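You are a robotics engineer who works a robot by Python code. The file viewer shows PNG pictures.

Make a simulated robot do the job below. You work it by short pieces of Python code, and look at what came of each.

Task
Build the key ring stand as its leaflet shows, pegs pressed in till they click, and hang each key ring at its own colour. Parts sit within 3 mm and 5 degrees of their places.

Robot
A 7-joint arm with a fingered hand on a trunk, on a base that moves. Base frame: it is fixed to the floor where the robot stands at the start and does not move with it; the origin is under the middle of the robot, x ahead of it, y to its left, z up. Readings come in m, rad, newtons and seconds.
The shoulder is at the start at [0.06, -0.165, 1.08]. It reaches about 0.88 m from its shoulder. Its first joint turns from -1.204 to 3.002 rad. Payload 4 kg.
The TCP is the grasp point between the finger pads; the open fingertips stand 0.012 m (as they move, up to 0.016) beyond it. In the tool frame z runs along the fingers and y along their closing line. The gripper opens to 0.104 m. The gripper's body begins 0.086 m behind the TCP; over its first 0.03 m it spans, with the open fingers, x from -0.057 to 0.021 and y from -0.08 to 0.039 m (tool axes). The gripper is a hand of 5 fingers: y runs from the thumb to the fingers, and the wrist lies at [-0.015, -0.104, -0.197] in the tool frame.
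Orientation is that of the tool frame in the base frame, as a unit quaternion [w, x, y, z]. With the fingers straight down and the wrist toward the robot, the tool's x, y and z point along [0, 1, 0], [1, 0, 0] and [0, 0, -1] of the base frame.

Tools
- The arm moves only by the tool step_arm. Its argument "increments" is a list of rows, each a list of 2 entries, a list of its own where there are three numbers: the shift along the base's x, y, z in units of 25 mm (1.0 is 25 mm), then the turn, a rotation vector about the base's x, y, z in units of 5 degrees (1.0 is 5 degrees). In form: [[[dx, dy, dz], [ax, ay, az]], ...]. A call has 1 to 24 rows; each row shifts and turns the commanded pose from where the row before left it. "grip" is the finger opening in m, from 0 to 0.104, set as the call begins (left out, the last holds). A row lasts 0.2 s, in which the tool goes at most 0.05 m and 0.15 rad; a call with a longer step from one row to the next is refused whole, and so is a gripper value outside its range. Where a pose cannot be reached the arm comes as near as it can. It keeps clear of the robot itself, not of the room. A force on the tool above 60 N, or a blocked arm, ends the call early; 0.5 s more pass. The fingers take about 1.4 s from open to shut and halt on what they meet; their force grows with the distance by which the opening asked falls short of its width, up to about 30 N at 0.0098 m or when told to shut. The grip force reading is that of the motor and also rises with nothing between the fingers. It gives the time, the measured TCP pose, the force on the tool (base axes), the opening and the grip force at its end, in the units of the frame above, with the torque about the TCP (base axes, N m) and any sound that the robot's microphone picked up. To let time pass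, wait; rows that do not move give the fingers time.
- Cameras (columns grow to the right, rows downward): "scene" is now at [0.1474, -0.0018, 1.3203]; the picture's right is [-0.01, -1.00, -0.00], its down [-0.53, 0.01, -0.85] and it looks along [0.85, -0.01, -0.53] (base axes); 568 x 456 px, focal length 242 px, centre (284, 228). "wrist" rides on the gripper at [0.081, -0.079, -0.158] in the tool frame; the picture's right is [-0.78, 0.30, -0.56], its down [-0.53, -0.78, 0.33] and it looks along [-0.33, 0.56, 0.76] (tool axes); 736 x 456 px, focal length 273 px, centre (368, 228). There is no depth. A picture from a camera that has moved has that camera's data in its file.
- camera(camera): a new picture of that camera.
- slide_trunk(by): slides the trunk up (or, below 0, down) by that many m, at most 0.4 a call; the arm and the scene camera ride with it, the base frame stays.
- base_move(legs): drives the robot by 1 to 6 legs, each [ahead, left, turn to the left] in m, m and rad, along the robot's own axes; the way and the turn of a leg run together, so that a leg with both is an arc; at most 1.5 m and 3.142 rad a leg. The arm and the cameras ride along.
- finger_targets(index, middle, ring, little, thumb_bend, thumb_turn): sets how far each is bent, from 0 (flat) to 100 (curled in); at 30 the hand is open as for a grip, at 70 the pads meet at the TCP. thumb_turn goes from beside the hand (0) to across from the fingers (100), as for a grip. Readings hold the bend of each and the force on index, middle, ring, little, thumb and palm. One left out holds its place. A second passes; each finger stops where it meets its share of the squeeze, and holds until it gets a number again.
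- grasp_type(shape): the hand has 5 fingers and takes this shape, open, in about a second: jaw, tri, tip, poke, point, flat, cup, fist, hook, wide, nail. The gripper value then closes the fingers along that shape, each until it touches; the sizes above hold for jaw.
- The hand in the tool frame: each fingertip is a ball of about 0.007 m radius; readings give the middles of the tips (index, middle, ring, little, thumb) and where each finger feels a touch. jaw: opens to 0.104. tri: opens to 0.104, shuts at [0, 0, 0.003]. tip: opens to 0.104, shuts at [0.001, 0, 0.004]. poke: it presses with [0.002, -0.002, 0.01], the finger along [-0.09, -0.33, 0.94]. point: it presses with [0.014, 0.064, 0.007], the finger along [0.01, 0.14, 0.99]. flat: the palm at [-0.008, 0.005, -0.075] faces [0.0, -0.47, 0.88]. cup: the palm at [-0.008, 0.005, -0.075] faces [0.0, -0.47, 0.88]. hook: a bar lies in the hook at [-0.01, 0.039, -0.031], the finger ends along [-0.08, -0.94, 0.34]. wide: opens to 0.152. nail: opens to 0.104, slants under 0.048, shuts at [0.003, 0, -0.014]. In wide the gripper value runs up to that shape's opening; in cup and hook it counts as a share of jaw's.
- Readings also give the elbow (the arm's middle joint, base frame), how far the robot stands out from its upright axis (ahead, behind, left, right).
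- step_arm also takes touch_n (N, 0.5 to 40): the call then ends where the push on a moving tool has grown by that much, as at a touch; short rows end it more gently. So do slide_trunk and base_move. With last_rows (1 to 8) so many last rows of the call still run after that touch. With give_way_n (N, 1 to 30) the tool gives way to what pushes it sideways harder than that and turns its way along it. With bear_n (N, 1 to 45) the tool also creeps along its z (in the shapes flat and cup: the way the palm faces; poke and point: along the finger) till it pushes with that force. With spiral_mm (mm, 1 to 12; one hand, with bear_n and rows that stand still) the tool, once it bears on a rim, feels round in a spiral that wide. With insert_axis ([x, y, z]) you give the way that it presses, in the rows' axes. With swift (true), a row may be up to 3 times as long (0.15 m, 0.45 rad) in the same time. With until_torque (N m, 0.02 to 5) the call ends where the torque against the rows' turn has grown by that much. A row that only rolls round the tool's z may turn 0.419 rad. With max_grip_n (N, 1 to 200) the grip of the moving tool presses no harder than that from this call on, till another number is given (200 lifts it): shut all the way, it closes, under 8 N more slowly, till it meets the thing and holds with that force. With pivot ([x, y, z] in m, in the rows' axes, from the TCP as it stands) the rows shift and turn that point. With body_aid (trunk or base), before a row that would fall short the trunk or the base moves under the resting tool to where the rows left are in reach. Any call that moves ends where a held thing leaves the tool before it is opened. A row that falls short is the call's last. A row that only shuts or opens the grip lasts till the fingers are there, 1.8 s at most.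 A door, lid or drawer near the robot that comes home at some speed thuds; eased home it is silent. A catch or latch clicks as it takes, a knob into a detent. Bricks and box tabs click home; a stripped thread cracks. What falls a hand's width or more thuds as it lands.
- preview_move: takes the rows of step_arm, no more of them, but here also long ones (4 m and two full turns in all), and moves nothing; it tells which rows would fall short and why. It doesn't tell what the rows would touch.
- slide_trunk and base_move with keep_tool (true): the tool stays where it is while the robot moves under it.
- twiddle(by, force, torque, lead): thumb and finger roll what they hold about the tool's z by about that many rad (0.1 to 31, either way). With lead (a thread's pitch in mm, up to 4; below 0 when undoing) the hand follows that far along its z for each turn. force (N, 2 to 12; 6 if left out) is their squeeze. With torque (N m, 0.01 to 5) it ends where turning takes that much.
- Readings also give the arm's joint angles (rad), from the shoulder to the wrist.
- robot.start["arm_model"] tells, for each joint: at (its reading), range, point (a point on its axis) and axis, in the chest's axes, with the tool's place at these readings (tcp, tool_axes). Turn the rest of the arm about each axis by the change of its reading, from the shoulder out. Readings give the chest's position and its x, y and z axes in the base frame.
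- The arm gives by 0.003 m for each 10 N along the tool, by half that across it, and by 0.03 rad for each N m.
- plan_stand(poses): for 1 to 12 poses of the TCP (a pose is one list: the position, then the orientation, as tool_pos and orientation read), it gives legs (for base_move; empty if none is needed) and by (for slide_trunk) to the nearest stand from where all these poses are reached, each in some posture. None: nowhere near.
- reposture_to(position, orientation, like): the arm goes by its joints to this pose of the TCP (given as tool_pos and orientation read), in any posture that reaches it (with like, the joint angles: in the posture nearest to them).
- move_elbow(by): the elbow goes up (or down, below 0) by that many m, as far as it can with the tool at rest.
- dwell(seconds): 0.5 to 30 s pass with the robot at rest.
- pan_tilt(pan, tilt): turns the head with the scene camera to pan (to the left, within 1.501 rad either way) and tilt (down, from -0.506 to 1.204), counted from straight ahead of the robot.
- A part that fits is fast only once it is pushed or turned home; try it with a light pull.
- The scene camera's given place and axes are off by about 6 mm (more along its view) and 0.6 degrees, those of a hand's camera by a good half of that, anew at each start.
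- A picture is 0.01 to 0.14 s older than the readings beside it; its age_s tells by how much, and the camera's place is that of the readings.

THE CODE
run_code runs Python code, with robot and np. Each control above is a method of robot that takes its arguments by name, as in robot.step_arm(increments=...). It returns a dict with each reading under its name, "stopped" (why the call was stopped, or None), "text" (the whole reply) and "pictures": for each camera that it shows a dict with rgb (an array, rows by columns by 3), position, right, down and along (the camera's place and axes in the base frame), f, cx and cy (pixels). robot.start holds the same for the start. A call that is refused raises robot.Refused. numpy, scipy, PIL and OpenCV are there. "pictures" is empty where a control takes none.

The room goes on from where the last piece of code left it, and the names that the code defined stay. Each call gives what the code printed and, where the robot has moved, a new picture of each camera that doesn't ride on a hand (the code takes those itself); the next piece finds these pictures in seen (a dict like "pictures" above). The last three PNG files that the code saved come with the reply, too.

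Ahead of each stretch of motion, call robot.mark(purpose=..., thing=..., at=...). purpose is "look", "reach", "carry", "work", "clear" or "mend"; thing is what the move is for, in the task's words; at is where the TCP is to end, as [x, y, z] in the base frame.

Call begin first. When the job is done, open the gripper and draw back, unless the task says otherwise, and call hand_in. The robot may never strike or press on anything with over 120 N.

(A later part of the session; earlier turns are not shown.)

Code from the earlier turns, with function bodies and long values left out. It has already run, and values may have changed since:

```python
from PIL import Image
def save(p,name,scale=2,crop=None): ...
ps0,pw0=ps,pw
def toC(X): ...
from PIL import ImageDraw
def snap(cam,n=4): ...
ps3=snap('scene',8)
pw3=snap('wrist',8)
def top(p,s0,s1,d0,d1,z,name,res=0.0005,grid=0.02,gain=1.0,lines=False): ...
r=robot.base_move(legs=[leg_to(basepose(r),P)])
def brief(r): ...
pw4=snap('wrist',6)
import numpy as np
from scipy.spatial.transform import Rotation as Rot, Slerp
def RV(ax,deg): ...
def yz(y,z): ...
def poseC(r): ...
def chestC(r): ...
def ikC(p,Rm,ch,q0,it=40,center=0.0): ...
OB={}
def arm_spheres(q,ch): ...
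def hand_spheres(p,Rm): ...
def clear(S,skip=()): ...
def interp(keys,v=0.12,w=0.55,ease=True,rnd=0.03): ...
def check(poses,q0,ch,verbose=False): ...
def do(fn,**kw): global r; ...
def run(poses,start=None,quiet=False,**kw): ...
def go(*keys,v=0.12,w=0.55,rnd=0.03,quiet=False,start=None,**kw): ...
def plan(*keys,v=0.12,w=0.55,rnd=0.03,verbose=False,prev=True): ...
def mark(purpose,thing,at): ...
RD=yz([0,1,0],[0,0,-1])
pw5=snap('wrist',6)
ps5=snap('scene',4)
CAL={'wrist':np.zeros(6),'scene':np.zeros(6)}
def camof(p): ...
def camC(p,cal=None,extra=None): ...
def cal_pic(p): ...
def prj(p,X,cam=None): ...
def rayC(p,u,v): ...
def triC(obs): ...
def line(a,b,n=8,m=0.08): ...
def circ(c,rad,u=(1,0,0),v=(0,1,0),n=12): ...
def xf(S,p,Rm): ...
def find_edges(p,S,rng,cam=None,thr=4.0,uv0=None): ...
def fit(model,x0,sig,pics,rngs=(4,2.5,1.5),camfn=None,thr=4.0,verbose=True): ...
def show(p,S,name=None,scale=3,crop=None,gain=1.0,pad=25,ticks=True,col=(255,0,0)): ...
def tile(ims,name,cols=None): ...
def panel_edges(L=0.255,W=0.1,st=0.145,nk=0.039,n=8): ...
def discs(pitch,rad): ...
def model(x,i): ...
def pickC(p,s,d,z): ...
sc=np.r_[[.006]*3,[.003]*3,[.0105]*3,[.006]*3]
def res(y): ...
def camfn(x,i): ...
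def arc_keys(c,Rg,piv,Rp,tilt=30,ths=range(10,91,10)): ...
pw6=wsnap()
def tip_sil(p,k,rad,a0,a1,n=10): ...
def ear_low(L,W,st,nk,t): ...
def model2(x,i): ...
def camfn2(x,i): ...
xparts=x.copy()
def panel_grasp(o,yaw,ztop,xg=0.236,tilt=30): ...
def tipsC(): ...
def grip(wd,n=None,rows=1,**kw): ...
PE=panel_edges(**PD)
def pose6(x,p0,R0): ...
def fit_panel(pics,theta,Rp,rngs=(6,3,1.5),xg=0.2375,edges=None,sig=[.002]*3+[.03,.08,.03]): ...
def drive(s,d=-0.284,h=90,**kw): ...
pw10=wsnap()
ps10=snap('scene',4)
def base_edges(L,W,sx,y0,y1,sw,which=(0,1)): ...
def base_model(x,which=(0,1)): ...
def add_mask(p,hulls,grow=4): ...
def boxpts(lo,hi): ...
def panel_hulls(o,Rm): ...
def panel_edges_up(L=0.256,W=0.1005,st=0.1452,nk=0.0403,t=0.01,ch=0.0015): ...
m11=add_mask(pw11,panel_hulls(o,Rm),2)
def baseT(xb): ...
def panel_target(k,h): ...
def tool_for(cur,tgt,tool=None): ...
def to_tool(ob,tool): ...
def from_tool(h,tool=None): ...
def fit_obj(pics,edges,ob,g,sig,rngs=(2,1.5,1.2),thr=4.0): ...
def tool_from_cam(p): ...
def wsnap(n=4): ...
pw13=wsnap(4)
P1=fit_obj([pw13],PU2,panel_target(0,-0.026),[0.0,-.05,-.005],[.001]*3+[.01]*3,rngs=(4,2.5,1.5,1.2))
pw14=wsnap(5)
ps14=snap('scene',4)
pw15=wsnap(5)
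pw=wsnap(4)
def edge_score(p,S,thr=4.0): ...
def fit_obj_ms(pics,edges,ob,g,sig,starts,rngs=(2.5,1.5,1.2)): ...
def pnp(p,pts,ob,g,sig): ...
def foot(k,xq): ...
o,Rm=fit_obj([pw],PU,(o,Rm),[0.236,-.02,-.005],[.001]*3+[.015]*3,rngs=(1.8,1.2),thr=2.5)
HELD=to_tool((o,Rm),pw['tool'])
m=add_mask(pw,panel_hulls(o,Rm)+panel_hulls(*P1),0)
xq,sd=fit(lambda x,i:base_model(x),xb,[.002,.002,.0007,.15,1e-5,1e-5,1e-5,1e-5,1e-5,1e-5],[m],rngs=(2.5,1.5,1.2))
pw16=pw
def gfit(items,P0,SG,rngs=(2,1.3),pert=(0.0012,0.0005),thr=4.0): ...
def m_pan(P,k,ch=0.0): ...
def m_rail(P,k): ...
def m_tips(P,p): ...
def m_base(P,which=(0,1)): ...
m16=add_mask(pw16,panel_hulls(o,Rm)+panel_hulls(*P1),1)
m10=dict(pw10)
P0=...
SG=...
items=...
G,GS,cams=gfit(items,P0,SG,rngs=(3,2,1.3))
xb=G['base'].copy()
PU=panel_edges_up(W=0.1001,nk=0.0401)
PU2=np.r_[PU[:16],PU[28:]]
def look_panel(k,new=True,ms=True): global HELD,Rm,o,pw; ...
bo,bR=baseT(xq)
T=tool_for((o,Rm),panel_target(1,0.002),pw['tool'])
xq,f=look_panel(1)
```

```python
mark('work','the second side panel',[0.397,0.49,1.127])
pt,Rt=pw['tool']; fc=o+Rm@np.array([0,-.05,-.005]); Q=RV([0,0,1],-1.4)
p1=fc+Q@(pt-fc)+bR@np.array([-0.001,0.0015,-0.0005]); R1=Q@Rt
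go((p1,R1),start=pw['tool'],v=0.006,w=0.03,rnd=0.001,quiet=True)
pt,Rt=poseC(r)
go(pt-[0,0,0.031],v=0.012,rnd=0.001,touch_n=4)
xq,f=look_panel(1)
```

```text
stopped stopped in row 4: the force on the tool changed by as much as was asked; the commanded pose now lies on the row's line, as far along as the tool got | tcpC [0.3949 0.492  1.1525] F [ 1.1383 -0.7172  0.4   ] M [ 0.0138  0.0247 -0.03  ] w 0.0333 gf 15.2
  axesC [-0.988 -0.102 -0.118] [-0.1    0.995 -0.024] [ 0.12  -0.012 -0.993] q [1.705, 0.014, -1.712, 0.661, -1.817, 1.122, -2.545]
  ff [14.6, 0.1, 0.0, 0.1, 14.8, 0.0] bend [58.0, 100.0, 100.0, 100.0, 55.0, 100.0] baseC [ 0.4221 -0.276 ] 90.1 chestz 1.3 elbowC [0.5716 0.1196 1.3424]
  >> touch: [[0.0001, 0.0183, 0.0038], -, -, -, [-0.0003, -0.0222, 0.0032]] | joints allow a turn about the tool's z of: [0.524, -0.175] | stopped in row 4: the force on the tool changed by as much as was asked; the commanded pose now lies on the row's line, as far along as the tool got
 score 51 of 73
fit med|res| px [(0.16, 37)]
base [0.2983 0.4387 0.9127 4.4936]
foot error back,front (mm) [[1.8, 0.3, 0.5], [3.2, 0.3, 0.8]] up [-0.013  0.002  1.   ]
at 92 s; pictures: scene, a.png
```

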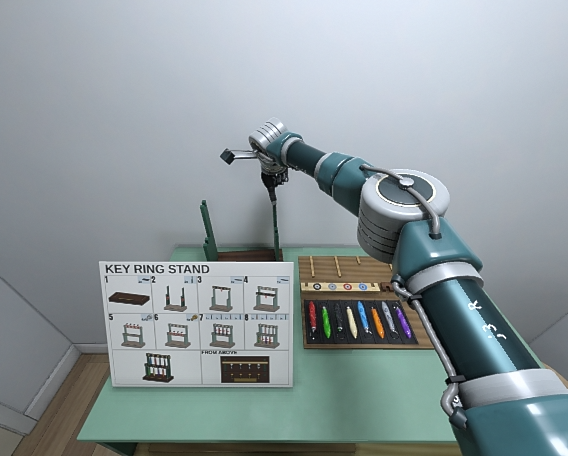

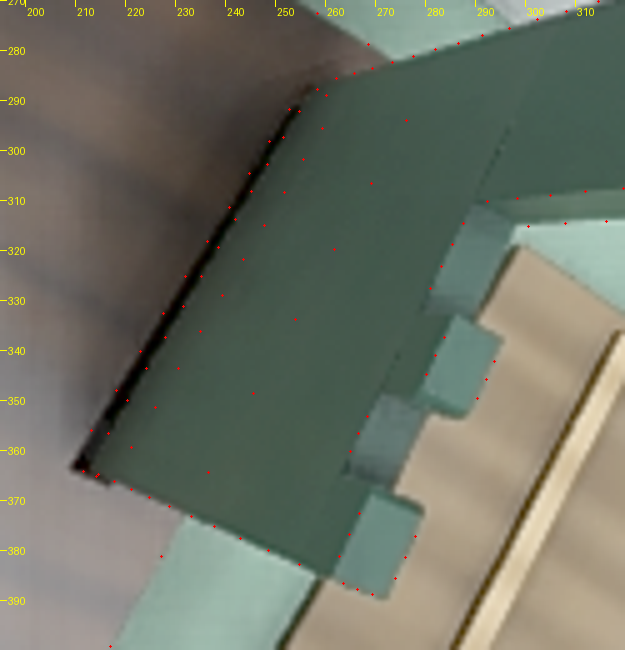

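```python
pt,Rt=poseC(r); R1=RV([0,0,1],-0.7)@RV(bR[:,1],0.6)@Rt
go((pt+[0,0,0.002],Rt),(pt+[0,0,0.002],R1),v=0.006,w=0.02,rnd=0.001,max_grip_n=28,grip=0.0)
xq,f=look_panel(1)
```

```text
stopped None | tcpC [0.394  0.4916 1.152 ] F [ 0.4666 -0.1798 -1.9   ] M [ 0.0481  0.0136 -0.03  ] w 0.0299 gf 27.8
  axesC [-0.991 -0.086 -0.107] [-0.084  0.996 -0.026] [ 0.109 -0.017 -0.994] q [1.709, 0.014, -1.712, 0.663, -1.817, 1.127, -2.524]
  ff [26.8, 0.0, 0.1, 0.0, 27.0, 0.0] bend [58.0, 100.0, 100.0, 100.0, 55.0, 100.0] baseC [ 0.4221 -0.276 ] 90.1 chestz 1.3 elbowC [0.5716 0.1196 1.3424]
  >> touch: [[0.0009, 0.0181, 0.0038], -, -, -, [0.0015, -0.0221, 0.004]] | joints allow a turn about the tool's z of: [0.524, -0.349]
 score 52 of 73
fit med|res| px [(0.22, 32)]
base [0.2973 0.4382 0.9126 4.4887]
foot error back,front (mm) [[0.4, 0.6, 0.4], [-1.8, 0.6, 0.5]] up [-0.005  0.001  1.   ]
at 94 s; pictures: scene, a.png
```

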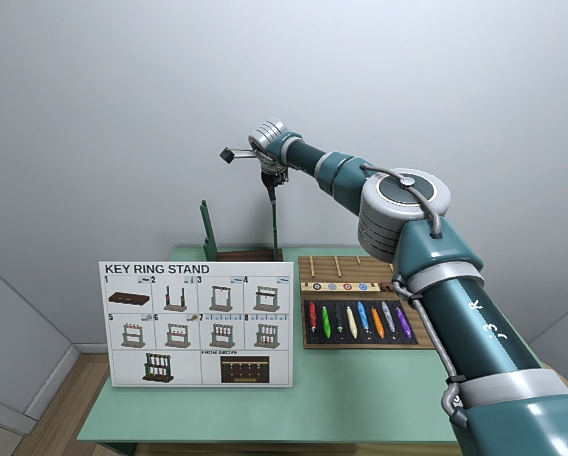

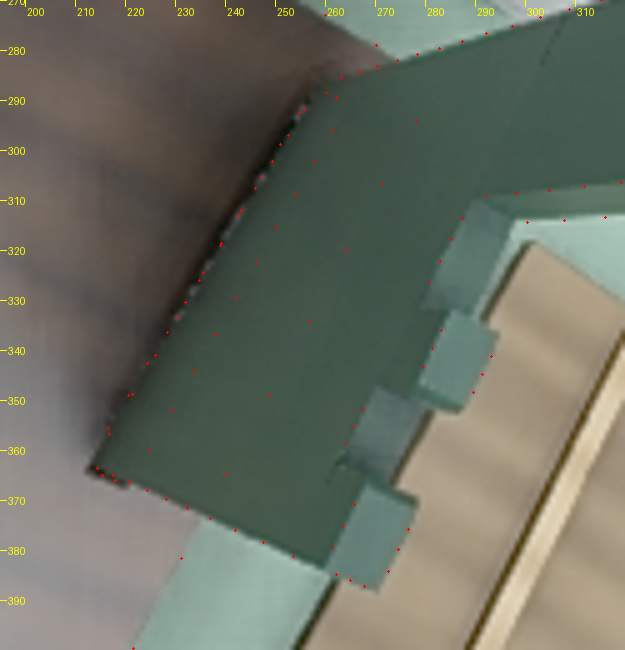

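```python
pt,Rt=poseC(r)
go((pt+[0,0,-0.001],RV([0,0,1],0.3)@Rt),pt-[0,0,0.032],v=0.012,w=0.02,rnd=0.001,touch_n=6)
xq,f=look_panel(1)
```

```text
stopped stopped in row 5: the force on the tool changed by as much as was asked; the commanded pose now lies on the row's line, as far along as the tool got | tcpC [0.3954 0.4914 1.1502] F [ 0.3976 -0.3032  0.1   ] M [ 0.0439 -0.0084 -0.01  ] w 0.0299 gf 27.5
  axesC [-0.99  -0.086 -0.109] [-0.084  0.996 -0.028] [ 0.111 -0.018 -0.994] q [1.707, 0.016, -1.714, 0.67, -1.819, 1.127, -2.519]
  ff [27.0, 0.1, 0.0, 0.0, 27.0, 0.0] bend [58.0, 100.0, 100.0, 100.0, 55.0, 100.0] baseC [ 0.4221 -0.276 ] 90.1 chestz 1.3 elbowC [0.5722 0.12   1.3434]
  >> touch: [[0.0007, 0.0179, 0.0044], -, -, -, [0.0011, -0.0217, 0.0031]] | joints allow a turn about the tool's z of: [0.524, -0.349] | stopped in row 5: the force on the tool changed by as much as was asked; the commanded pose now lies on the row's line, as far along as the tool got
 score 51 of 73
fit med|res| px [(0.14, 28)]
base [0.298  0.4388 0.9127 4.5251]
foot error back,front (mm) [[0.2, -0.3, -1.1], [-1.2, -0.3, -0.7]] up [-0.01   0.005  1.   ]
at 95 s; pictures: scene, a.png
```

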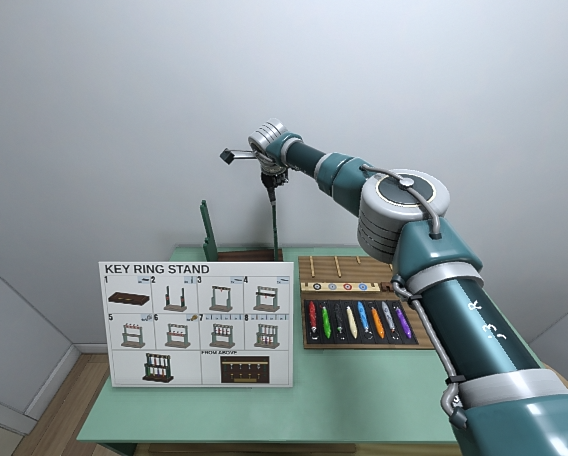

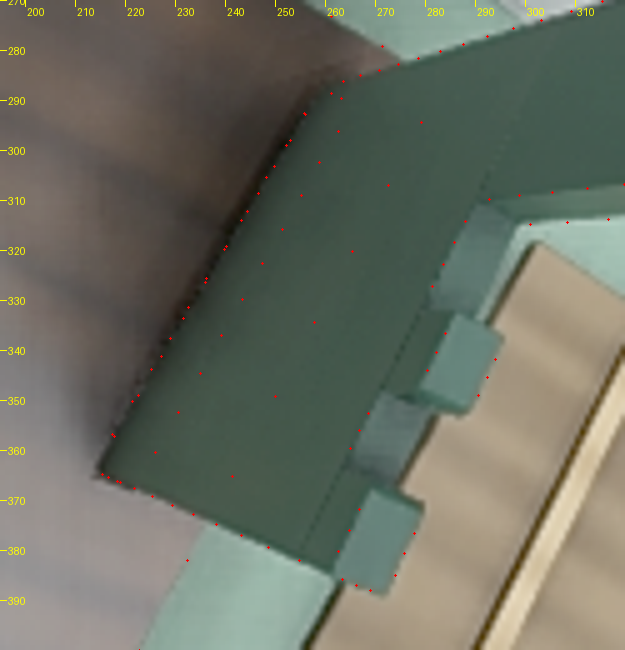

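```python
pt,Rt=pw['tool']; bc=o+Rm@np.array([0,0,-.005]); ax=bR[:,0]
Q=RV(ax,1.6); pA=bc+Q@(pt-bc)
go((pA,Q@Rt),start=pw['tool'],v=0.008,w=0.03,rnd=0.001)
xq,f=look_panel(1)
```

```text
stopped None | tcpC [0.3965 0.4851 1.1501] F [ 0.6736  0.1906 -1.4   ] M [ 0.0096  0.0027 -0.01  ] w 0.0299 gf 28.1
  axesC [-0.99  -0.089 -0.109] [-0.089  0.996 -0.002] [ 0.108  0.008 -0.994] q [1.717, 0.07, -1.731, 0.792, -1.852, 1.114, -2.44]
  ff [26.9, 0.1, 0.1, 0.0, 27.0, 0.1] bend [58.0, 100.0, 100.0, 100.0, 55.0, 100.0] baseC [ 0.4221 -0.276 ] 90.1 chestz 1.3 elbowC [0.5924 0.1217 1.3467]
  >> touch: [[0.0008, 0.0178, 0.0031], -, -, -, [0.0007, -0.0216, 0.0025]] | joints allow a turn about the tool's z of: [0.698, -0.349]
 score 53 of 73
fit med|res| px [(0.16, 36)]
base [0.2983 0.4388 0.9128 4.5041]
foot error back,front (mm) [[0.1, -0.7, 0.6], [-0.6, -0.7, -1.8]] up [-0.008 -0.023  1.   ]
at 97 s; pictures: scene, a.png
```

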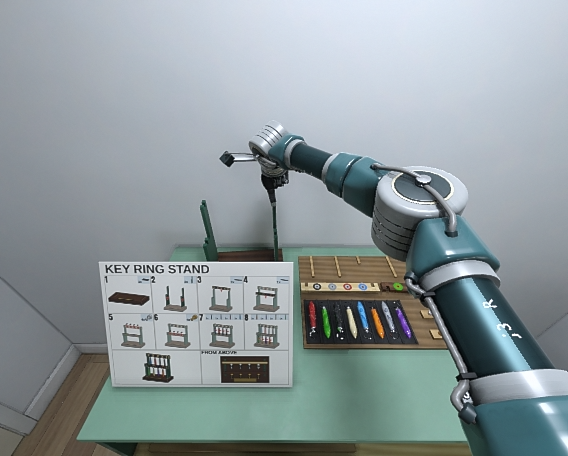

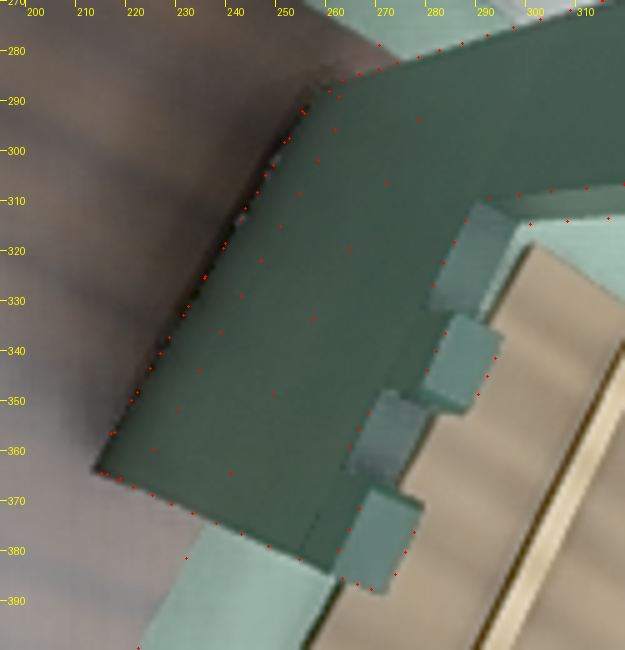

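```python
pt,Rt=pw['tool']; fc=o+Rm@np.array([0,-.1,-.005])
def about(c,Q,dp=(0,0,0)): return (c+Q@(pt-c)+np.array(dp),Q@Rt)
go(about(fc,RV(ax,-0.3),[0,0,-0.003]),about(fc,RV(bR[:,1],0.3)@RV(ax,-1.3),[0,0,-0.008]),about(fc,RV(bR[:,1],0.3)@RV(ax,-1.3),[0,0,-0.03]),start=pw['tool'],v=0.01,w=0.02,rnd=0.001,touch_n=7)
xq,f=look_panel(1)
```

```text
stopped stopped in row 18: the force on the tool changed by as much as was asked; the commanded pose now lies on the row's line, as far along as the tool got | tcpC [0.3976 0.4903 1.1283] F [ 0.4393 -0.0835  1.4   ] M [ 0.0151 -0.0165  0.02  ] w 0.0299 gf 27.8
  axesC [-0.991 -0.089 -0.104] [-0.088  0.996 -0.014] [ 0.105 -0.005 -0.995] q [1.677, 0.047, -1.735, 0.733, -1.848, 1.084, -2.468]
  ff [27.2, 0.0, 0.0, 0.0, 27.6, 0.0] bend [58.0, 100.0, 100.0, 100.0, 55.0, 100.0] baseC [ 0.4221 -0.276 ] 90.1 chestz 1.3 elbowC [0.5849 0.1185 1.334 ]
  >> touch: [[0.0006, 0.0177, 0.0038], -, -, -, [0.0001, -0.0223, 0.003]] | joints allow a turn about the tool's z of: [0.524, -0.349] | stopped in row 18: the force on the tool changed by as much as was asked; the commanded pose now lies on the row's line, as far along as the tool got
 score 51 of 73
fit med|res| px [(0.12, 26)]
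base [0.2978 0.4392 0.9128 4.532 ]
foot error back,front (mm) [[-0.1, 0.1, -24.4], [-0.3, 0.1, -24.6]] up [-0.    -0.003  1.   ]
at 101 s; pictures: scene, a.png
```

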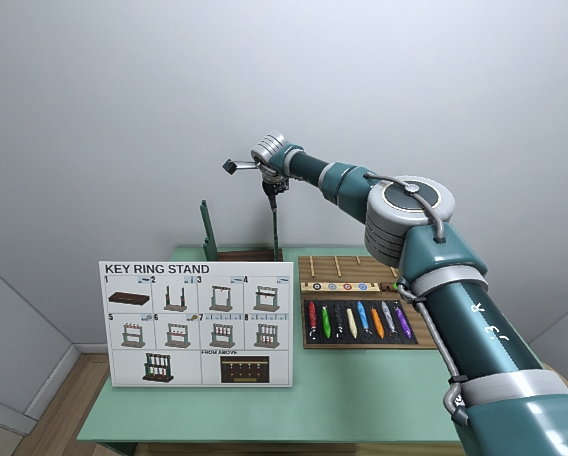

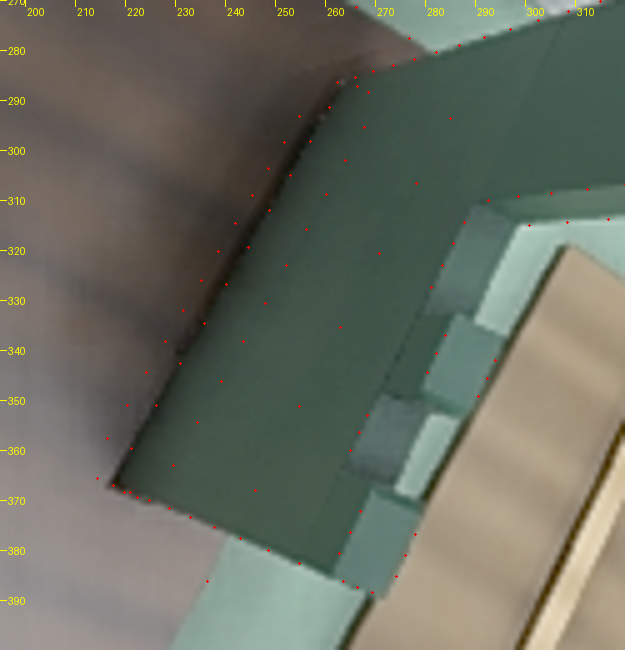

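```python
pt,Rt=poseC(r); P2=(o.copy(),Rm.copy())
mark('clear','the second side panel',pt+[0,0,0.05])
grip(0.056)
go((pt+[0,0,0.03],Rt),(pt+[0.02,-0.01,0.052],RD),v=0.08,rnd=0.01)
pw17=wsnap(5)
P2=fit_obj([pw17],PU2,panel_target(1,-0.0245),[0.0,-.05,-.005],[.001]*3+[.01]*3,rngs=(3,2,1.2)); print(P2[0],bR.T@P2[1][:,0],edge_score(pw17,xf(PU2,*P2)))
print('leaflet TR',triC([(ps3,355,146.3),(ps10,255.5,259.5),(ps14,242,219.5),(ps5,73,164)]),'TL',triC([(ps10,64.5,259.5),(ps14,19,219),(pw3,341,6),(ps0,376.5,242)]))
mark('reach','the top rail',[0.604,0.355,0.908])
go(([0.47,0.44,1.18],RD),([0.60,0.345,1.03],RD),v=0.16)
do('grasp_type',shape='tri'); print(r['fingertips'])
pw18=wsnap(6); save(pw18,'a.png',2,(0,100,600,456))
```

```text
stopped None | tcpC [0.3967 0.4895 1.1261] F [ 0.2324 -0.4539 -0.4   ] M [-0.0042 -0.022  -0.02  ] w 0.0577 gf 0.1
  axesC [-0.991 -0.089 -0.104] [-0.088  0.996 -0.014] [ 0.105 -0.005 -0.995] q [1.677, 0.047, -1.735, 0.733, -1.85, 1.084, -2.466]
  ff [0.0, 0.0, 0.1, 0.0, 0.0, 0.0] bend [48.0, 93.0, 96.0, 97.0, 47.0, 100.0] baseC [ 0.4221 -0.276 ] 90.1 chestz 1.3 elbowC [0.5842 0.122  1.3324]
  >> mean force: [0.25, 0.06, 0.69] | joints allow a turn about the tool's z of: [0.524, -0.349]
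stopped None | tcpC [0.4182 0.4804 1.1808] F [-0.4539 -0.2324  0.1   ] M [ 0.0123 -0.0069  0.    ] w 0.0575 gf 0.1
  axesC [-1.     0.005 -0.001] [ 0.005  1.    -0.006] [ 0.001 -0.006 -1.   ] q [1.756, 0.161, -1.691, 0.866, -1.817, 1.141, -2.351]
  ff [0.0, 0.0, 0.1, 0.0, 0.1, 0.0] bend [48.0, 93.0, 95.0, 96.0, 47.0, 100.0] baseC [ 0.4221 -0.276 ] 90.1 chestz 1.3 elbowC [0.6186 0.1137 1.3618]
  >> joints allow a turn about the tool's z of: [0.698, -0.349]
fit med|res| px [(0.22, 71)]
 change [ 0.3 -1.2 -0.1] mm [-0.08 -0.01  0.01] deg
[0.3929 0.5076 0.8883] [-0.0001  0.0014  1.    ] 51.73422180061811
leaflet TR (array([0.4457, 0.2401, 1.1456]), [[-1.4, 0.0], [1.8, -0.6], [0.1, 0.5], [-1.8, 0.1]]) TL (array([0.0259, 0.238 , 1.1487]), [[0.1, -0.2], [-0.4, 0.7], [0.5, -0.5], [-0.3, -0.0]])
stopped None | tcpC [0.6001 0.3442 1.0302] F [ 0.3014 -0.3304  0.5   ] M [ 0.0054 -0.0192 -0.03  ] w 0.0575 gf 0.1
  axesC [-1.    -0.007 -0.001] [-0.007  1.    -0.004] [ 0.001 -0.004 -1.   ] q [1.609, 0.866, -1.834, 1.719, -2.166, 0.96, -2.047]
  ff [0.1, 0.0, 0.1, 0.0, 0.0, 0.0] bend [48.0, 93.0, 95.0, 96.0, 47.0, 100.0] baseC [ 0.4221 -0.276 ] 90.1 chestz 1.3014 elbowC [0.8325 0.0173 1.3031]
  >> joints allow a turn about the tool's z of: [2.793, -0.524]
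[[0.0079, 0.0586, 0.0025], [-0.0087, 0.0535, 0.0036], [-0.025, -0.0065, -0.0558], [-0.0366, -0.008, -0.062], [0.0004, -0.0589, 0.0013]]
at 111 s; pictures: scene, a.png
```

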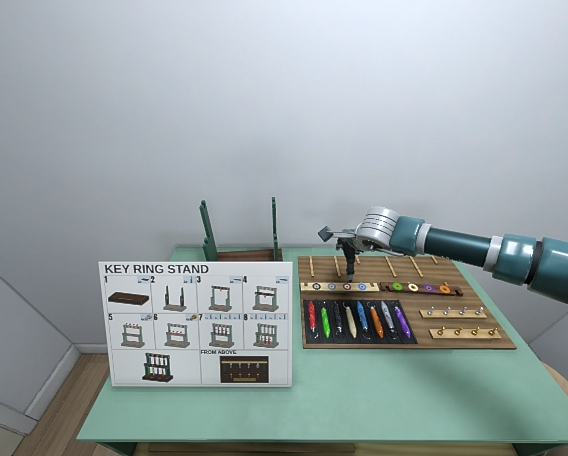

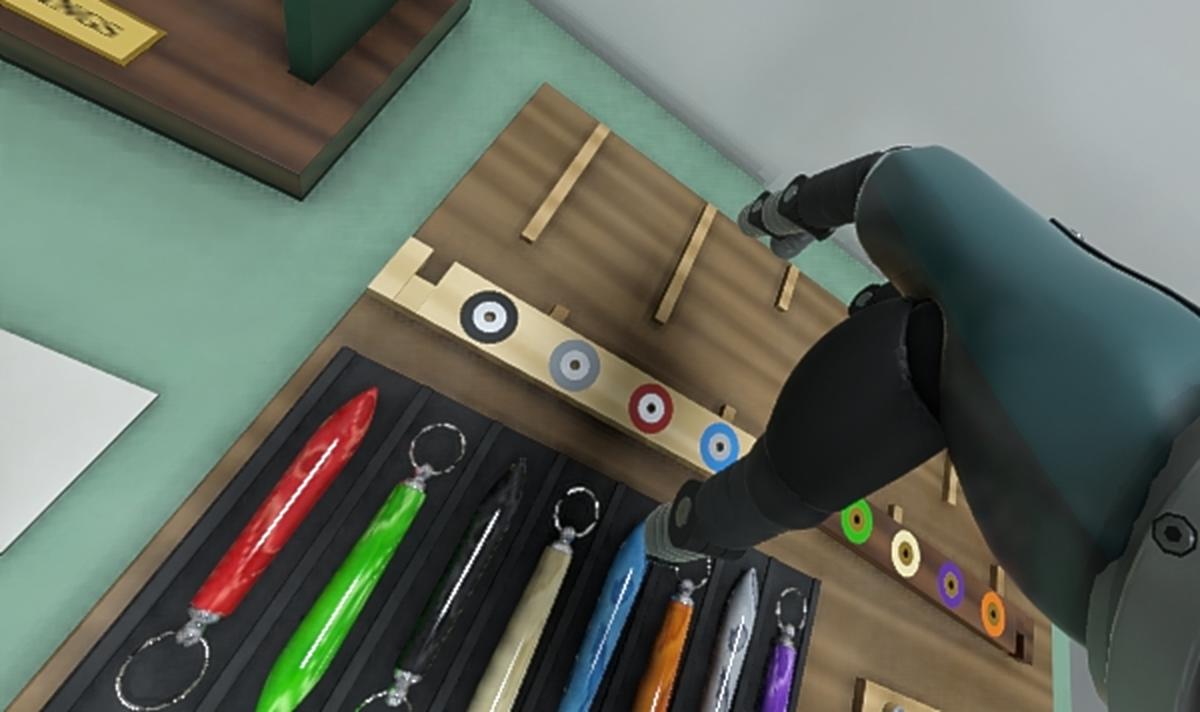

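```python
OB['leaflet']=(np.array([0.236,0.1635,1.014]),yz([0,-0.267,0.15],[0,0.15,0.267]),np.array([0.211,0.003,0.153]))
tile([top(cal_pic(pw18),0.47,0.73,0.325,0.385,0.9096,None,res=0.0002,grid=0.01,gain=1.1),top(cal_pic(pw18),0.47,0.79,0.17,0.32,0.902,None,res=0.00025,grid=0.02,gain=1.5)],'a.png',cols=1)
```

```text
at 111 s; pictures: a.png
```

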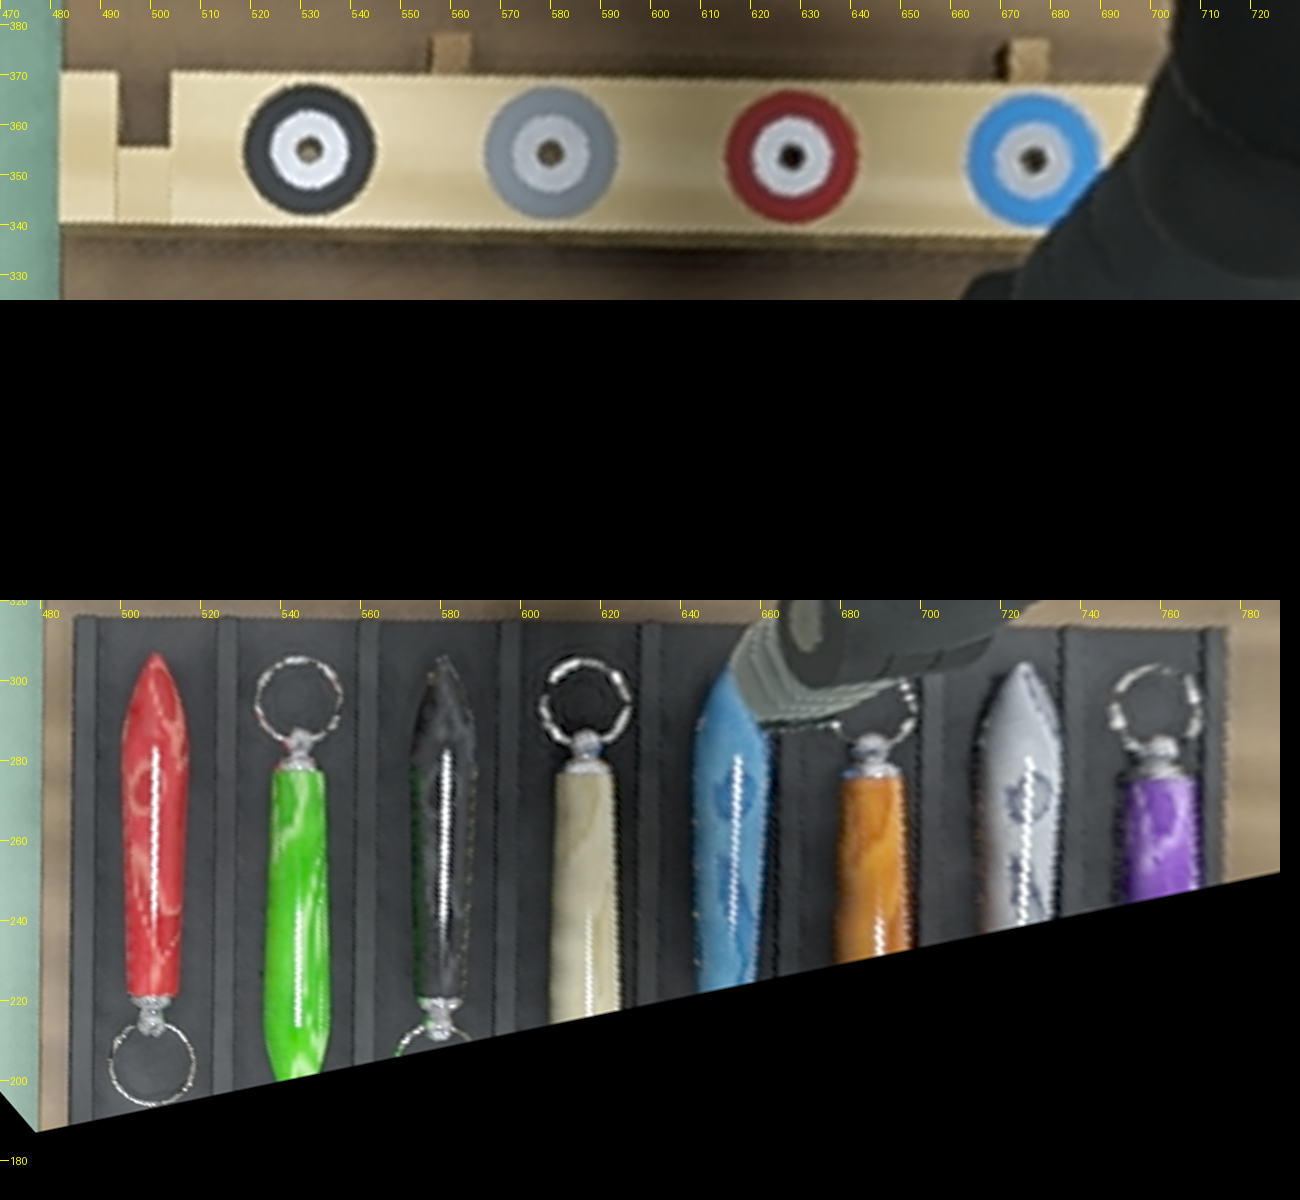

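```python
def rail_edges(L=0.244,H=0.030,nx=0.105,nw=0.0104,dsk=True):
    S=[line([-L/2,H/2,0],[L/2,H/2,0],24,.02),line([-nx+nw/2,-H/2,0],[nx-nw/2,-H/2,0],20,.03)]
    for g in (-1,1):
        S+=[line([g*L/2,-H/2,0],[g*L/2,H/2,0],5,.15),line([g*nx-nw/2,-H/2,0],[g*nx-nw/2,0,0],3,.25),line([g*nx+nw/2,-H/2,0],[g*nx+nw/2,0,0],3,.25),line([g*nx-nw/2,0,0],[g*nx+nw/2,0,0],2,.35),line([g*(nx+nw/2),-H/2,0],[g*L/2,-H/2,0],2,.35)]
    if dsk: S+=[circ([(k-1.5)*0.048,0,0],0.0135) for k in range(4)]+[circ([(k-1.5)*0.048,0,0],0.0079,n=8) for k in range(4)]
    return np.concatenate(S)
RE=rail_edges()
R1=fit_obj([pw18],RE,(np.array([0.604,0.354,0.9096]),RV([0,0,1],179.2)),[0,0,0],[.002,.002,.001,.002,.002,.01],rngs=(2,1.3)); print(R1[0],R1[1][:,0],edge_score(pw18,xf(RE,*R1)))
bo,bR=baseT(xb)
def addpanel(n,P):
    for j,(lo,hi) in enumerate([([0,-.1,-.01],[.16,0,0]),([0,-.04,-.01],[.256,0,0])]):
        lo=np.array(lo);hi=np.array(hi);OB[n+str(j)]=(P[0]+P[1]@((lo+hi)/2),P[1],(hi-lo)/2)
P1n=panel_target(0,-0.0246);P2n=panel_target(1,-0.0246)
addpanel('PL',P1n);addpanel('PR',P2n);OB['base']=(bo-[0,0,0.016],bR,np.array([.13,.08,.016]))
def rail_target(which,h=0.0,dx=0.0):
    P=P1n; yb=(xb[7]+xb[8])/2+0.05
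    y=yb-0.02 if which==0 else yb-0.08; z=P1n[0][2]+(0.241 if which==0 else 0.1452)
    return np.r_[(bo+bR@np.array([dx,y-0.006,0]))[:2],z+h], bR@RV([1,0,0],90)
Rg=RV([0,0,1],-0.8)@RD; pg=R1[0]+np.array([0,0,-0.006+0.004])
Hh=to_tool(R1,(pg,Rg)); Tp=tool_for(R1,rail_target(0,0.04),(pg,Rg)); print(Tp)
rv=Rot.from_matrix(Tp[1]@Rg.T).as_rotvec(); print(rv,np.degrees(np.linalg.norm(rv)))
hax=Rg@np.array([0,0.6,0.8]); ang=np.linalg.norm(rv); axr=rv/ang
if axr@hax<0: axr=-axr; ang=2*np.pi-ang
def Rmid(f): return Rot.from_rotvec(axr*ang*f).as_matrix()@Rg
keys=[(pg,Rg),(pg+[0,0,0.05],Rg),(np.array([0.61,0.36,1.03]),Rmid(0.2)),(np.array([0.60,0.38,1.12]),Rmid(0.5)),(np.array([0.56,0.43,1.19]),Rmid(0.85)),(np.array([0.48,0.47,1.2]),Rmid(1)),(Tp[0]+[0,0,0.02],Tp[1]),Tp,(Tp[0]-[0,0,0.04],Tp[1])]
RS=np.array([[x_,0,-0.006,0.017] for x_ in np.linspace(-.11,.11,12)])
for zt in (1.30,1.38):
    ch=chestC(r);ch=(np.r_[ch[0][:2],zt],ch[1]);q,e=ikC(pg,Rg,ch,r['joint angles']);ps=interp(keys,0.14,0.6);check(ps,q,ch)
print(min((clear(np.c_[RS[:,:3]@from_tool(Hh,p)[1].T+from_tool(Hh,p)[0],RS[:,3]]),i) for i,p in enumerate(ps[3:-4])))
```

```text
fit med|res| px [(0.29, 125)]
 change [-0.1 -0.5  1.3] mm [ 0.01 -0.   -0.03] deg
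[0.6039 0.3535 0.9109] [-0.9999  0.0145 -0.    ] 86.95591309958763
(array([0.2948, 0.4768, 1.1694]), array([[ 0.997 ,  0.0005, -0.0779],
       [ 0.0779,  0.0002,  0.997 ],
       [ 0.0005, -1.    ,  0.0002]]))
[-0.0691  2.1755 -2.1739] 176.25604192624843
check: n 39 arm (0.05, 'leaflet', 38) hand (0.04, 'leaflet', 38) ikerr 0.0 jmargin 0.39 q end [ 1.58 -0.01 -1.8   1.12 -2.4   1.02  1.41] elbow [0.568 0.123 1.297]
check: n 39 arm (0.05, 'leaflet', 38) hand (0.04, 'leaflet', 38) ikerr 0.0001 jmargin 0.24 q end [ 1.5  -0.07 -1.98  1.03 -2.45  0.9   1.56] elbow [0.549 0.12  1.348]
((0.029, 'PR1'), 31)
at 111 s; pictures: none, as the robot has not moved
```

```python
pg=np.r_[R1[0][:2],0.9078]
go((pg+[0,0,0.025],Rg),start=pw18['tool'],v=0.1,grip=0.05,rnd=0.02); print(r['fingertips'])
pw19=wsnap(4); R1=fit_obj([pw19],RE,R1,[0,0,0],[.002,.002,.001,.002,.002,.01],rngs=(2.5,1.3)); print(R1[0],edge_score(pw19,xf(RE,*R1)))
pg=np.r_[R1[0][:2]+[0,0.0007],(R1[0][2]+0.9098)/2-0.002]
go((pg,Rg),start=pw19['tool'],v=0.04,rnd=0.005,touch_n=4)
assert not r['stopped']
grip(0.0,20)
pw20=wsnap(4); R1=fit_obj([pw20],RE,R1,[0,0,0],[.002,.002,.001,.01,.005,.03],rngs=(4,2.5,1.3)); HELD=to_tool(R1,pw20['tool']); print(edge_score(pw20,xf(RE,*R1)),'tips',((pw20['tips'][[0,1,4]]-HELD[0])@HELD[1]).round(4).tolist())
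show(pw20,xf(RE,*R1),'a.png',3,crop=(100,130,480,400),gain=1.2)
```

```text
stopped None | tcpC [0.6042 0.3538 0.9311] F [ 0.1216 -0.797   0.8   ] M [-0.0123  0.0069  0.03  ] w 0.0488 gf 0.1
  axesC [-1.     0.009 -0.004] [0.009 1.    0.001] [ 0.004  0.001 -1.   ] q [1.443, 0.787, -1.894, 1.573, -2.344, 0.813, -1.923]
  ff [0.0, 0.0, 0.0, 0.0, 0.1, 0.0] bend [51.0, 51.0, 95.0, 96.0, 52.0, 100.0] baseC [ 0.4221 -0.276 ] 90.1 chestz 1.2996 elbowC [0.8132 0.0337 1.2635]
  >> joints allow a turn about the tool's z of: [2.269, -0.349]
[[0.0084, 0.0325, 0.0035], [-0.0077, 0.0321, 0.0045], [-0.025, -0.007, -0.0551], [-0.0359, -0.0091, -0.061], [0.0004, -0.0317, 0.0029]]
fit med|res| px [(0.26, 95)]
 change [ 1.   1.1 -0.6] mm [ 0.01 -0.05 -0.06] deg
[0.6049 0.3546 0.9102] 65.67243285093278
stopped None | tcpC [0.602  0.3546 0.9095] F [-0.6881 -0.5065  0.5   ] M [0.0234 0.0274 0.    ] w 0.0494 gf 0.0
  axesC [-1.     0.019  0.004] [ 0.019  1.    -0.001] [-0.004 -0.001 -1.   ] q [1.395, 0.766, -1.892, 1.534, -2.384, 0.782, -1.89]
  ff [0.0, 0.1, 0.1, 0.0, 0.1, 0.0] bend [51.0, 51.0, 95.0, 96.0, 52.0, 100.0] baseC [ 0.4221 -0.276 ] 90.1 chestz 1.2996 elbowC [0.8069 0.0327 1.2483]
  >> joints allow a turn about the tool's z of: [2.269, -0.349]
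stopped None | tcpC [0.6022 0.3547 0.9097] F [-0.5628  0.1525  0.2   ] M [ 0.0123 -0.0069  0.04  ] w 0.0261 gf 19.8
  axesC [-1.     0.019  0.004] [ 0.019  1.    -0.001] [-0.004 -0.001 -1.   ] q [1.395, 0.766, -1.892, 1.534, -2.384, 0.782, -1.888]
  ff [3.5, 2.1, 0.0, 0.0, 5.6, 0.0] bend [62.0, 62.0, 95.0, 96.0, 58.0, 100.0] baseC [ 0.4221 -0.276 ] 90.1 chestz 1.2996 elbowC [0.8069 0.0327 1.2483]
  >> mean force: [-0.03, 0.12, 0.14] | touch: [[0.0086, 0.012, 0.0044], [-0.009, 0.0135, 0.0023], -, -, [0.0005, -0.0165, 0.0033]] | joints allow a turn about the tool's z of: [2.269, -0.349]
fit med|res| px [(0.45, 30)]
 change [-0.5 -1.6  0.7] mm [ 0.07  0.22 -1.13] deg
14.927672775009853 tips [[0.0096, -0.0188, -0.0056], [-0.0068, -0.0191, -0.0051], [0.0011, 0.0225, -0.0047]]
at 118 s; pictures: scene, a.png
```

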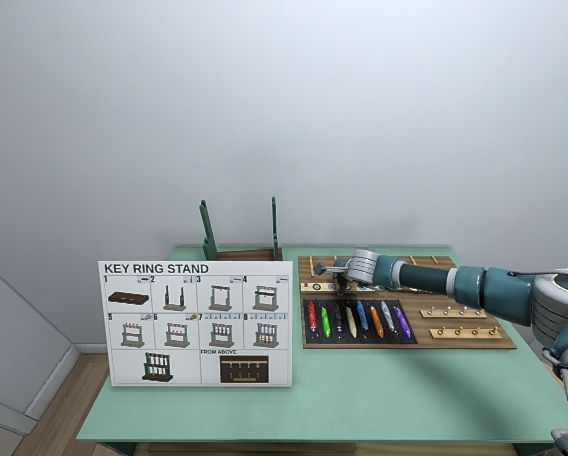

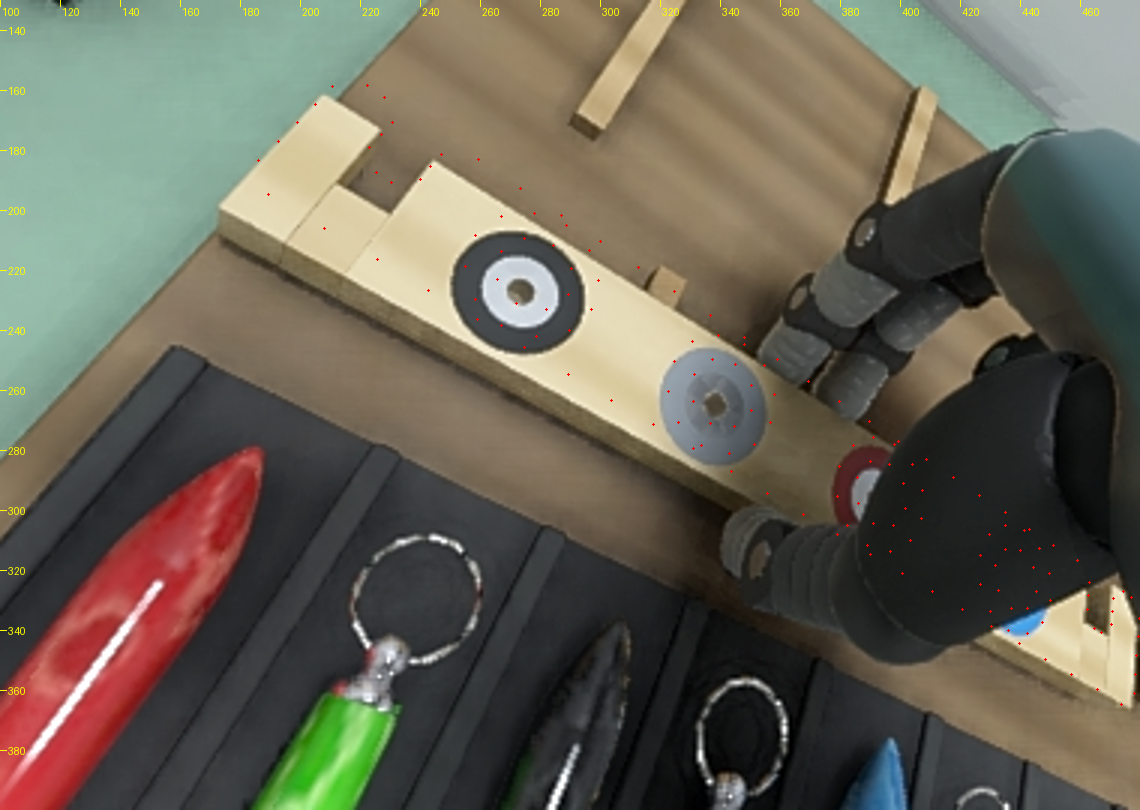

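```python
def handmask(p,rr=None):
    m=Image.new('L',(736,456),0);d=ImageDraw.Draw(m)
    d.polygon([(425,190),(445,168),(480,168),(540,205),(650,275),(736,285),(736,456),(540,456),(485,375),(470,325),(430,345),(402,354),(382,345),(384,300),(400,268),(425,250),(420,215)],fill=255)
    if rr is not None:
        pt,Rt=poseC(rr);T=np.array(rr['fingertips'])@Rt.T+pt;uv=prj(p,T)
        for k,b in ((0,(420,195)),(1,(430,220)),(4,(400,330))):
            if k==1 and rr['fingertips'][1][2]<-0.02: d.polygon([(388,215),(430,200),(440,260),(388,285)],fill=255);continue
            u,v=uv[k];w=30 if k<4 else 40;d.line([(u,v),b],fill=255,width=w);q=11 if k<4 else 16;d.ellipse([u-q,v-q,u+q,v+q],fill=255)
    return np.array(m)
pw20['mask']=handmask(pw20,r)
ob=pnp(pw20,[([.072,0,0],(273.3,227)),([.024,0,0],(338,264.7)),([.122,.015,0],(172.7,198.7)),([.122,-.015,0],(207.5,161.7)),([-.105+.0052,0,0],(461,336.5))],R1,[0,0,0],[.003]*3+[.1]*3)
R1=fit_obj([pw20],RE,ob,[0,0,0],[.001]*3+[.02]*3,rngs=(2,1.3)); HELD=to_tool(R1,pw20['tool']); print(R1,edge_score(pw20,xf(RE,*R1)),'tips',((pw20['tips'][[0,1,4]]-HELD[0])@HELD[1]).round(4).tolist())
do('dwell',seconds=0.5); brief(r); print(r['fingertips'])
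show(pw20,xf(RE,*R1),'a.png',3,crop=(150,150,500,380),gain=1.2)
```

```text
pnp res [ 0.1  0.1 -0.1 -0.  -0.2 -0.   0.2  0.   0.  -0.1]
fit med|res| px [(0.33, 93)]
 change [ 0.2 -0.6  0.6] mm [ 1.18  0.3  -0.1 ] deg
(array([0.604 , 0.3503, 0.91  ]), array([[-1.    , -0.0089, -0.0014],
       [ 0.0089, -1.    , -0.0024],
       [-0.0014, -0.0024,  1.    ]])) 58.61578852172008 tips [[0.0087, -0.0216, -0.0047], [-0.0077, -0.0216, -0.0042], [0.0012, 0.0198, -0.0037]]
stopped None | tcpC [0.6023 0.3546 0.9096] F [ 0.8097 -0.2905  1.1   ] M [-0.0151  0.0165 -0.03  ] w 0.0234 gf 20.0
  axesC [-1.     0.019  0.004] [0.019 1.    0.001] [-0.004  0.001 -1.   ] q [1.395, 0.766, -1.892, 1.534, -2.384, 0.782, -1.888]
  ff [10.4, 8.2, 0.0, 0.0, 18.7, 0.0] bend [62.0, 62.0, 98.0, 99.0, 59.0, 100.0] baseC [ 0.4221 -0.276 ] 90.0 chestz 1.2996 elbowC [0.8069 0.0327 1.2483]
  >> mean force: [0.12, 0.1, -0.12] | touch: [[0.0078, 0.0135, 0.0033], [-0.0083, 0.0144, 0.0024], -, -, [0.0007, -0.0159, 0.0032]]
[[0.0086, 0.0171, 0.0044], [-0.0078, 0.0178, 0.0024], [-0.0239, -0.0076, -0.0599], [-0.0362, -0.0077, -0.0663], [0.0003, -0.0208, 0.0029]]
at 118 s; pictures: scene, a.png
```

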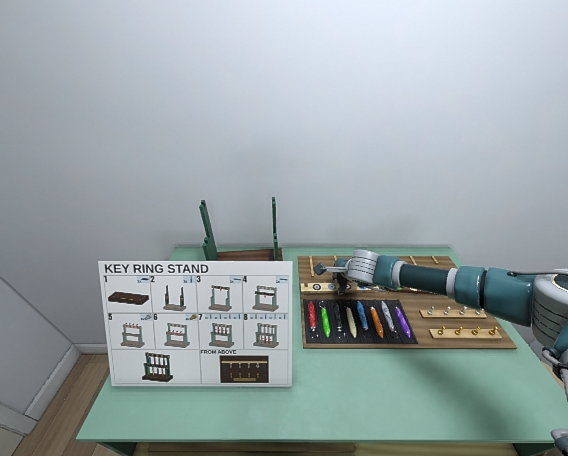

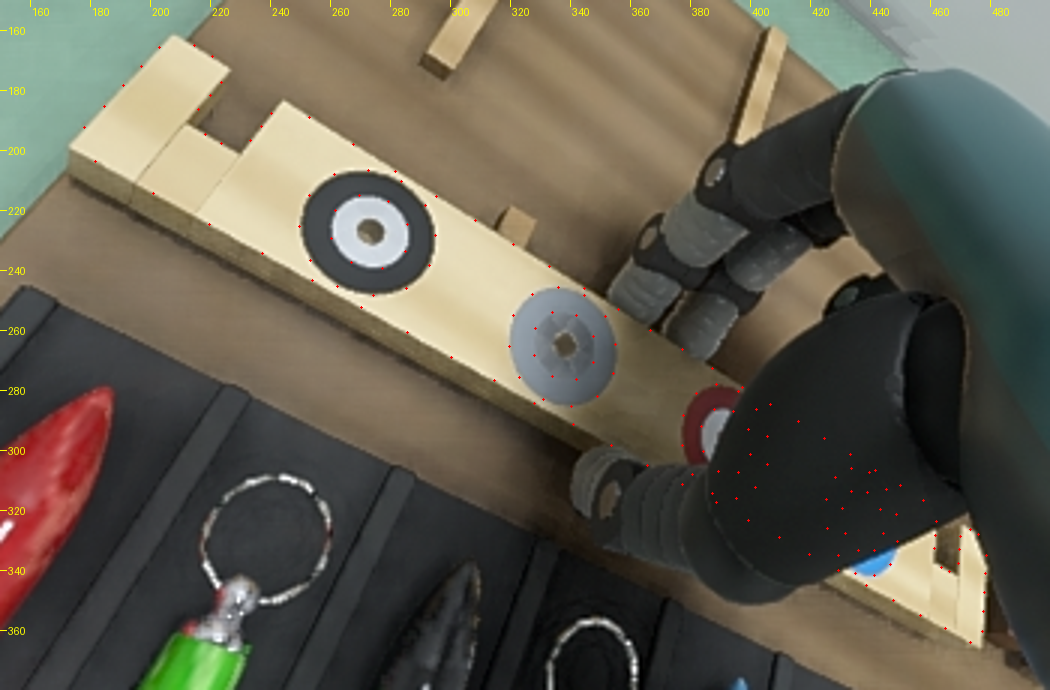

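```python
Tp=tool_for(R1,rail_target(0,0.045),pw20['tool']); pg,Rg=poseC(r)
mark('carry','the top rail',Tp[0]-[0,0,0.045])
rv=Rot.from_matrix(Tp[1]@Rg.T).as_rotvec(); hax=Rg@np.array([0,0.6,0.8]); ang=np.linalg.norm(rv); axr=rv/ang
if axr@hax<0: axr=-axr; ang=2*np.pi-ang
keys=[(pg+[0,0,0.05],Rg),(np.array([0.61,0.36,1.03]),Rmid(0.2)),(np.array([0.60,0.38,1.12]),Rmid(0.5)),(np.array([0.56,0.43,1.19]),Rmid(0.85)),(np.array([0.48,0.47,1.2]),Rmid(1)),(Tp[0]+[0.02,0,0.02],Tp[1]),Tp]
ps=plan(*keys,v=0.13,w=0.55)
print(min((clear(np.c_[RS[:,:3]@from_tool(HELD,p)[1].T+from_tool(HELD,p)[0],RS[:,3]]),i) for i,p in enumerate(ps[3:-4])))
```

```text
check: n 40 arm (0.087, 'leaflet', 39) hand (0.059, 'leaflet', 2) ikerr 0.0 jmargin 0.39 q end [ 1.61  0.01 -1.71  1.15 -2.38  1.09  1.34] elbow [0.575 0.123 1.309]
preview: every row is in reach
fingertips at the last pose, as now bent (base frame): [[0.718, 0.04, 1.152], [0.702, 0.042, 1.151], [0.674, -0.016, 1.176], [0.661, -0.02, 1.177], [0.71, 0.041, 1.19]]
((0.031, 'tray'), 0)
at 118 s; pictures: scene
```

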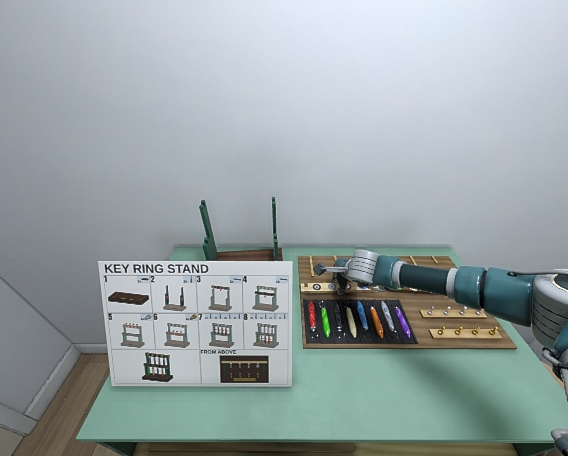

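```python
def true_clear():
    return clear(arm_spheres(np.array(r['joint angles']),chestC(r))),clear(hand_spheres(*poseC(r)))
run(ps[:24]); print(true_clear())
q=check(ps[24:],r['joint angles'],chestC(r))
if r['width']>0.02 and not r['stopped'] and toC(r['elbow'])[2]>1.24:
    run(ps[24:],start=ps[23]); print(true_clear())
pw21=wsnap(5); ps21=snap('scene',4)
R1=fit_obj([pw21],RE,from_tool(HELD,pw21['tool']),[0,0,0],[.002]*3+[.03]*3,rngs=(4,2.5,1.3)); HELD=to_tool(R1,pw21['tool']); print(R1,edge_score(pw21,xf(RE,*R1)),'tips',((pw21['tips'][[0,1,4]]-HELD[0])@HELD[1]).round(4).tolist())
show(pw21,np.r_[xf(RE,*R1),xf(PE,*P2n),xf(PE,P1n[0]+bR[:,0]*0.01,P1n[1])],'a.png',3,crop=(120,60,560,400),gain=1.3)
```

```text
stopped None | tcpC [0.5731 0.4147 1.1661] F [ 0.3286 -0.4267 -1.1   ] M [-0.0111 -0.0343 -0.04  ] w 0.0216 gf 20.2
  axesC [0.66  0.566 0.495] [ 0.498  0.165 -0.852] [-0.563  0.808 -0.173] q [1.384, 0.92, -1.375, 1.787, -2.265, 0.981, 0.106]
  ff [10.9, 8.7, 0.1, 0.0, 19.2, 0.0] bend [61.0, 62.0, 100.0, 100.0, 59.0, 100.0] baseC [ 0.4221 -0.276 ] 90.1 chestz 1.3009 elbowC [ 0.8489 -0.0006  1.2625]
  >> touch: [[0.0088, 0.0126, 0.0037], [-0.009, 0.0134, 0.0037], -, -, [0.0006, -0.016, 0.0032]] | joints allow a turn about the tool's z of: [5.061, -0.524]
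((0.175, 'leaflet'), (0.143, 'leaflet'))
check: n 16 arm (0.087, 'leaflet', 15) hand (0.068, 'PR1', 10) ikerr 0.0 jmargin 0.38 q end [ 1.6   0.02 -1.71  1.15 -2.38  1.09  1.35] elbow [0.576 0.123 1.309]
stopped None | tcpC [0.2977 0.4764 1.1676] F [ 0.5919  0.4793 -0.8   ] M [0.0385 0.0109 0.01  ] w 0.0215 gf 20.3
  axesC [ 0.997  0.072 -0.009] [-0.009 -0.    -1.   ] [-0.072  0.997  0.001] q [1.44, 0.03, -1.445, 1.171, -2.58, 1.203, 1.201]
  ff [10.8, 8.2, 0.0, 0.0, 18.4, 0.0] bend [61.0, 62.0, 100.0, 100.0, 59.0, 100.0] baseC [ 0.4221 -0.276 ] 90.1 chestz 1.3016 elbowC [0.5746 0.1173 1.2611]
  >> touch: [[0.0088, 0.0138, 0.0041], [-0.0086, 0.0139, 0.0047], -, -, [0.0002, -0.0161, 0.0029]] | joints allow a turn about the tool's z of: [3.491, -2.269]
((0.071, 'leaflet'), (0.075, 'leaflet'))
fit med|res| px [(0.19, 83)]
 change [-0.   0.2 -2. ] mm [ 1.56 -0.51  0.73] deg
(array([0.294 , 0.4754, 1.1704]), array([[ 0.9958, -0.0139,  0.09  ],
       [ 0.0896, -0.0237, -0.9957],
       [ 0.016 ,  0.9996, -0.0223]])) 61.648275149419625 tips [[0.0095, -0.0192, -0.0037], [-0.0079, -0.0193, -0.0045], [0.0016, 0.0195, -0.0033]]
at 127 s; pictures: scene, a.png
```

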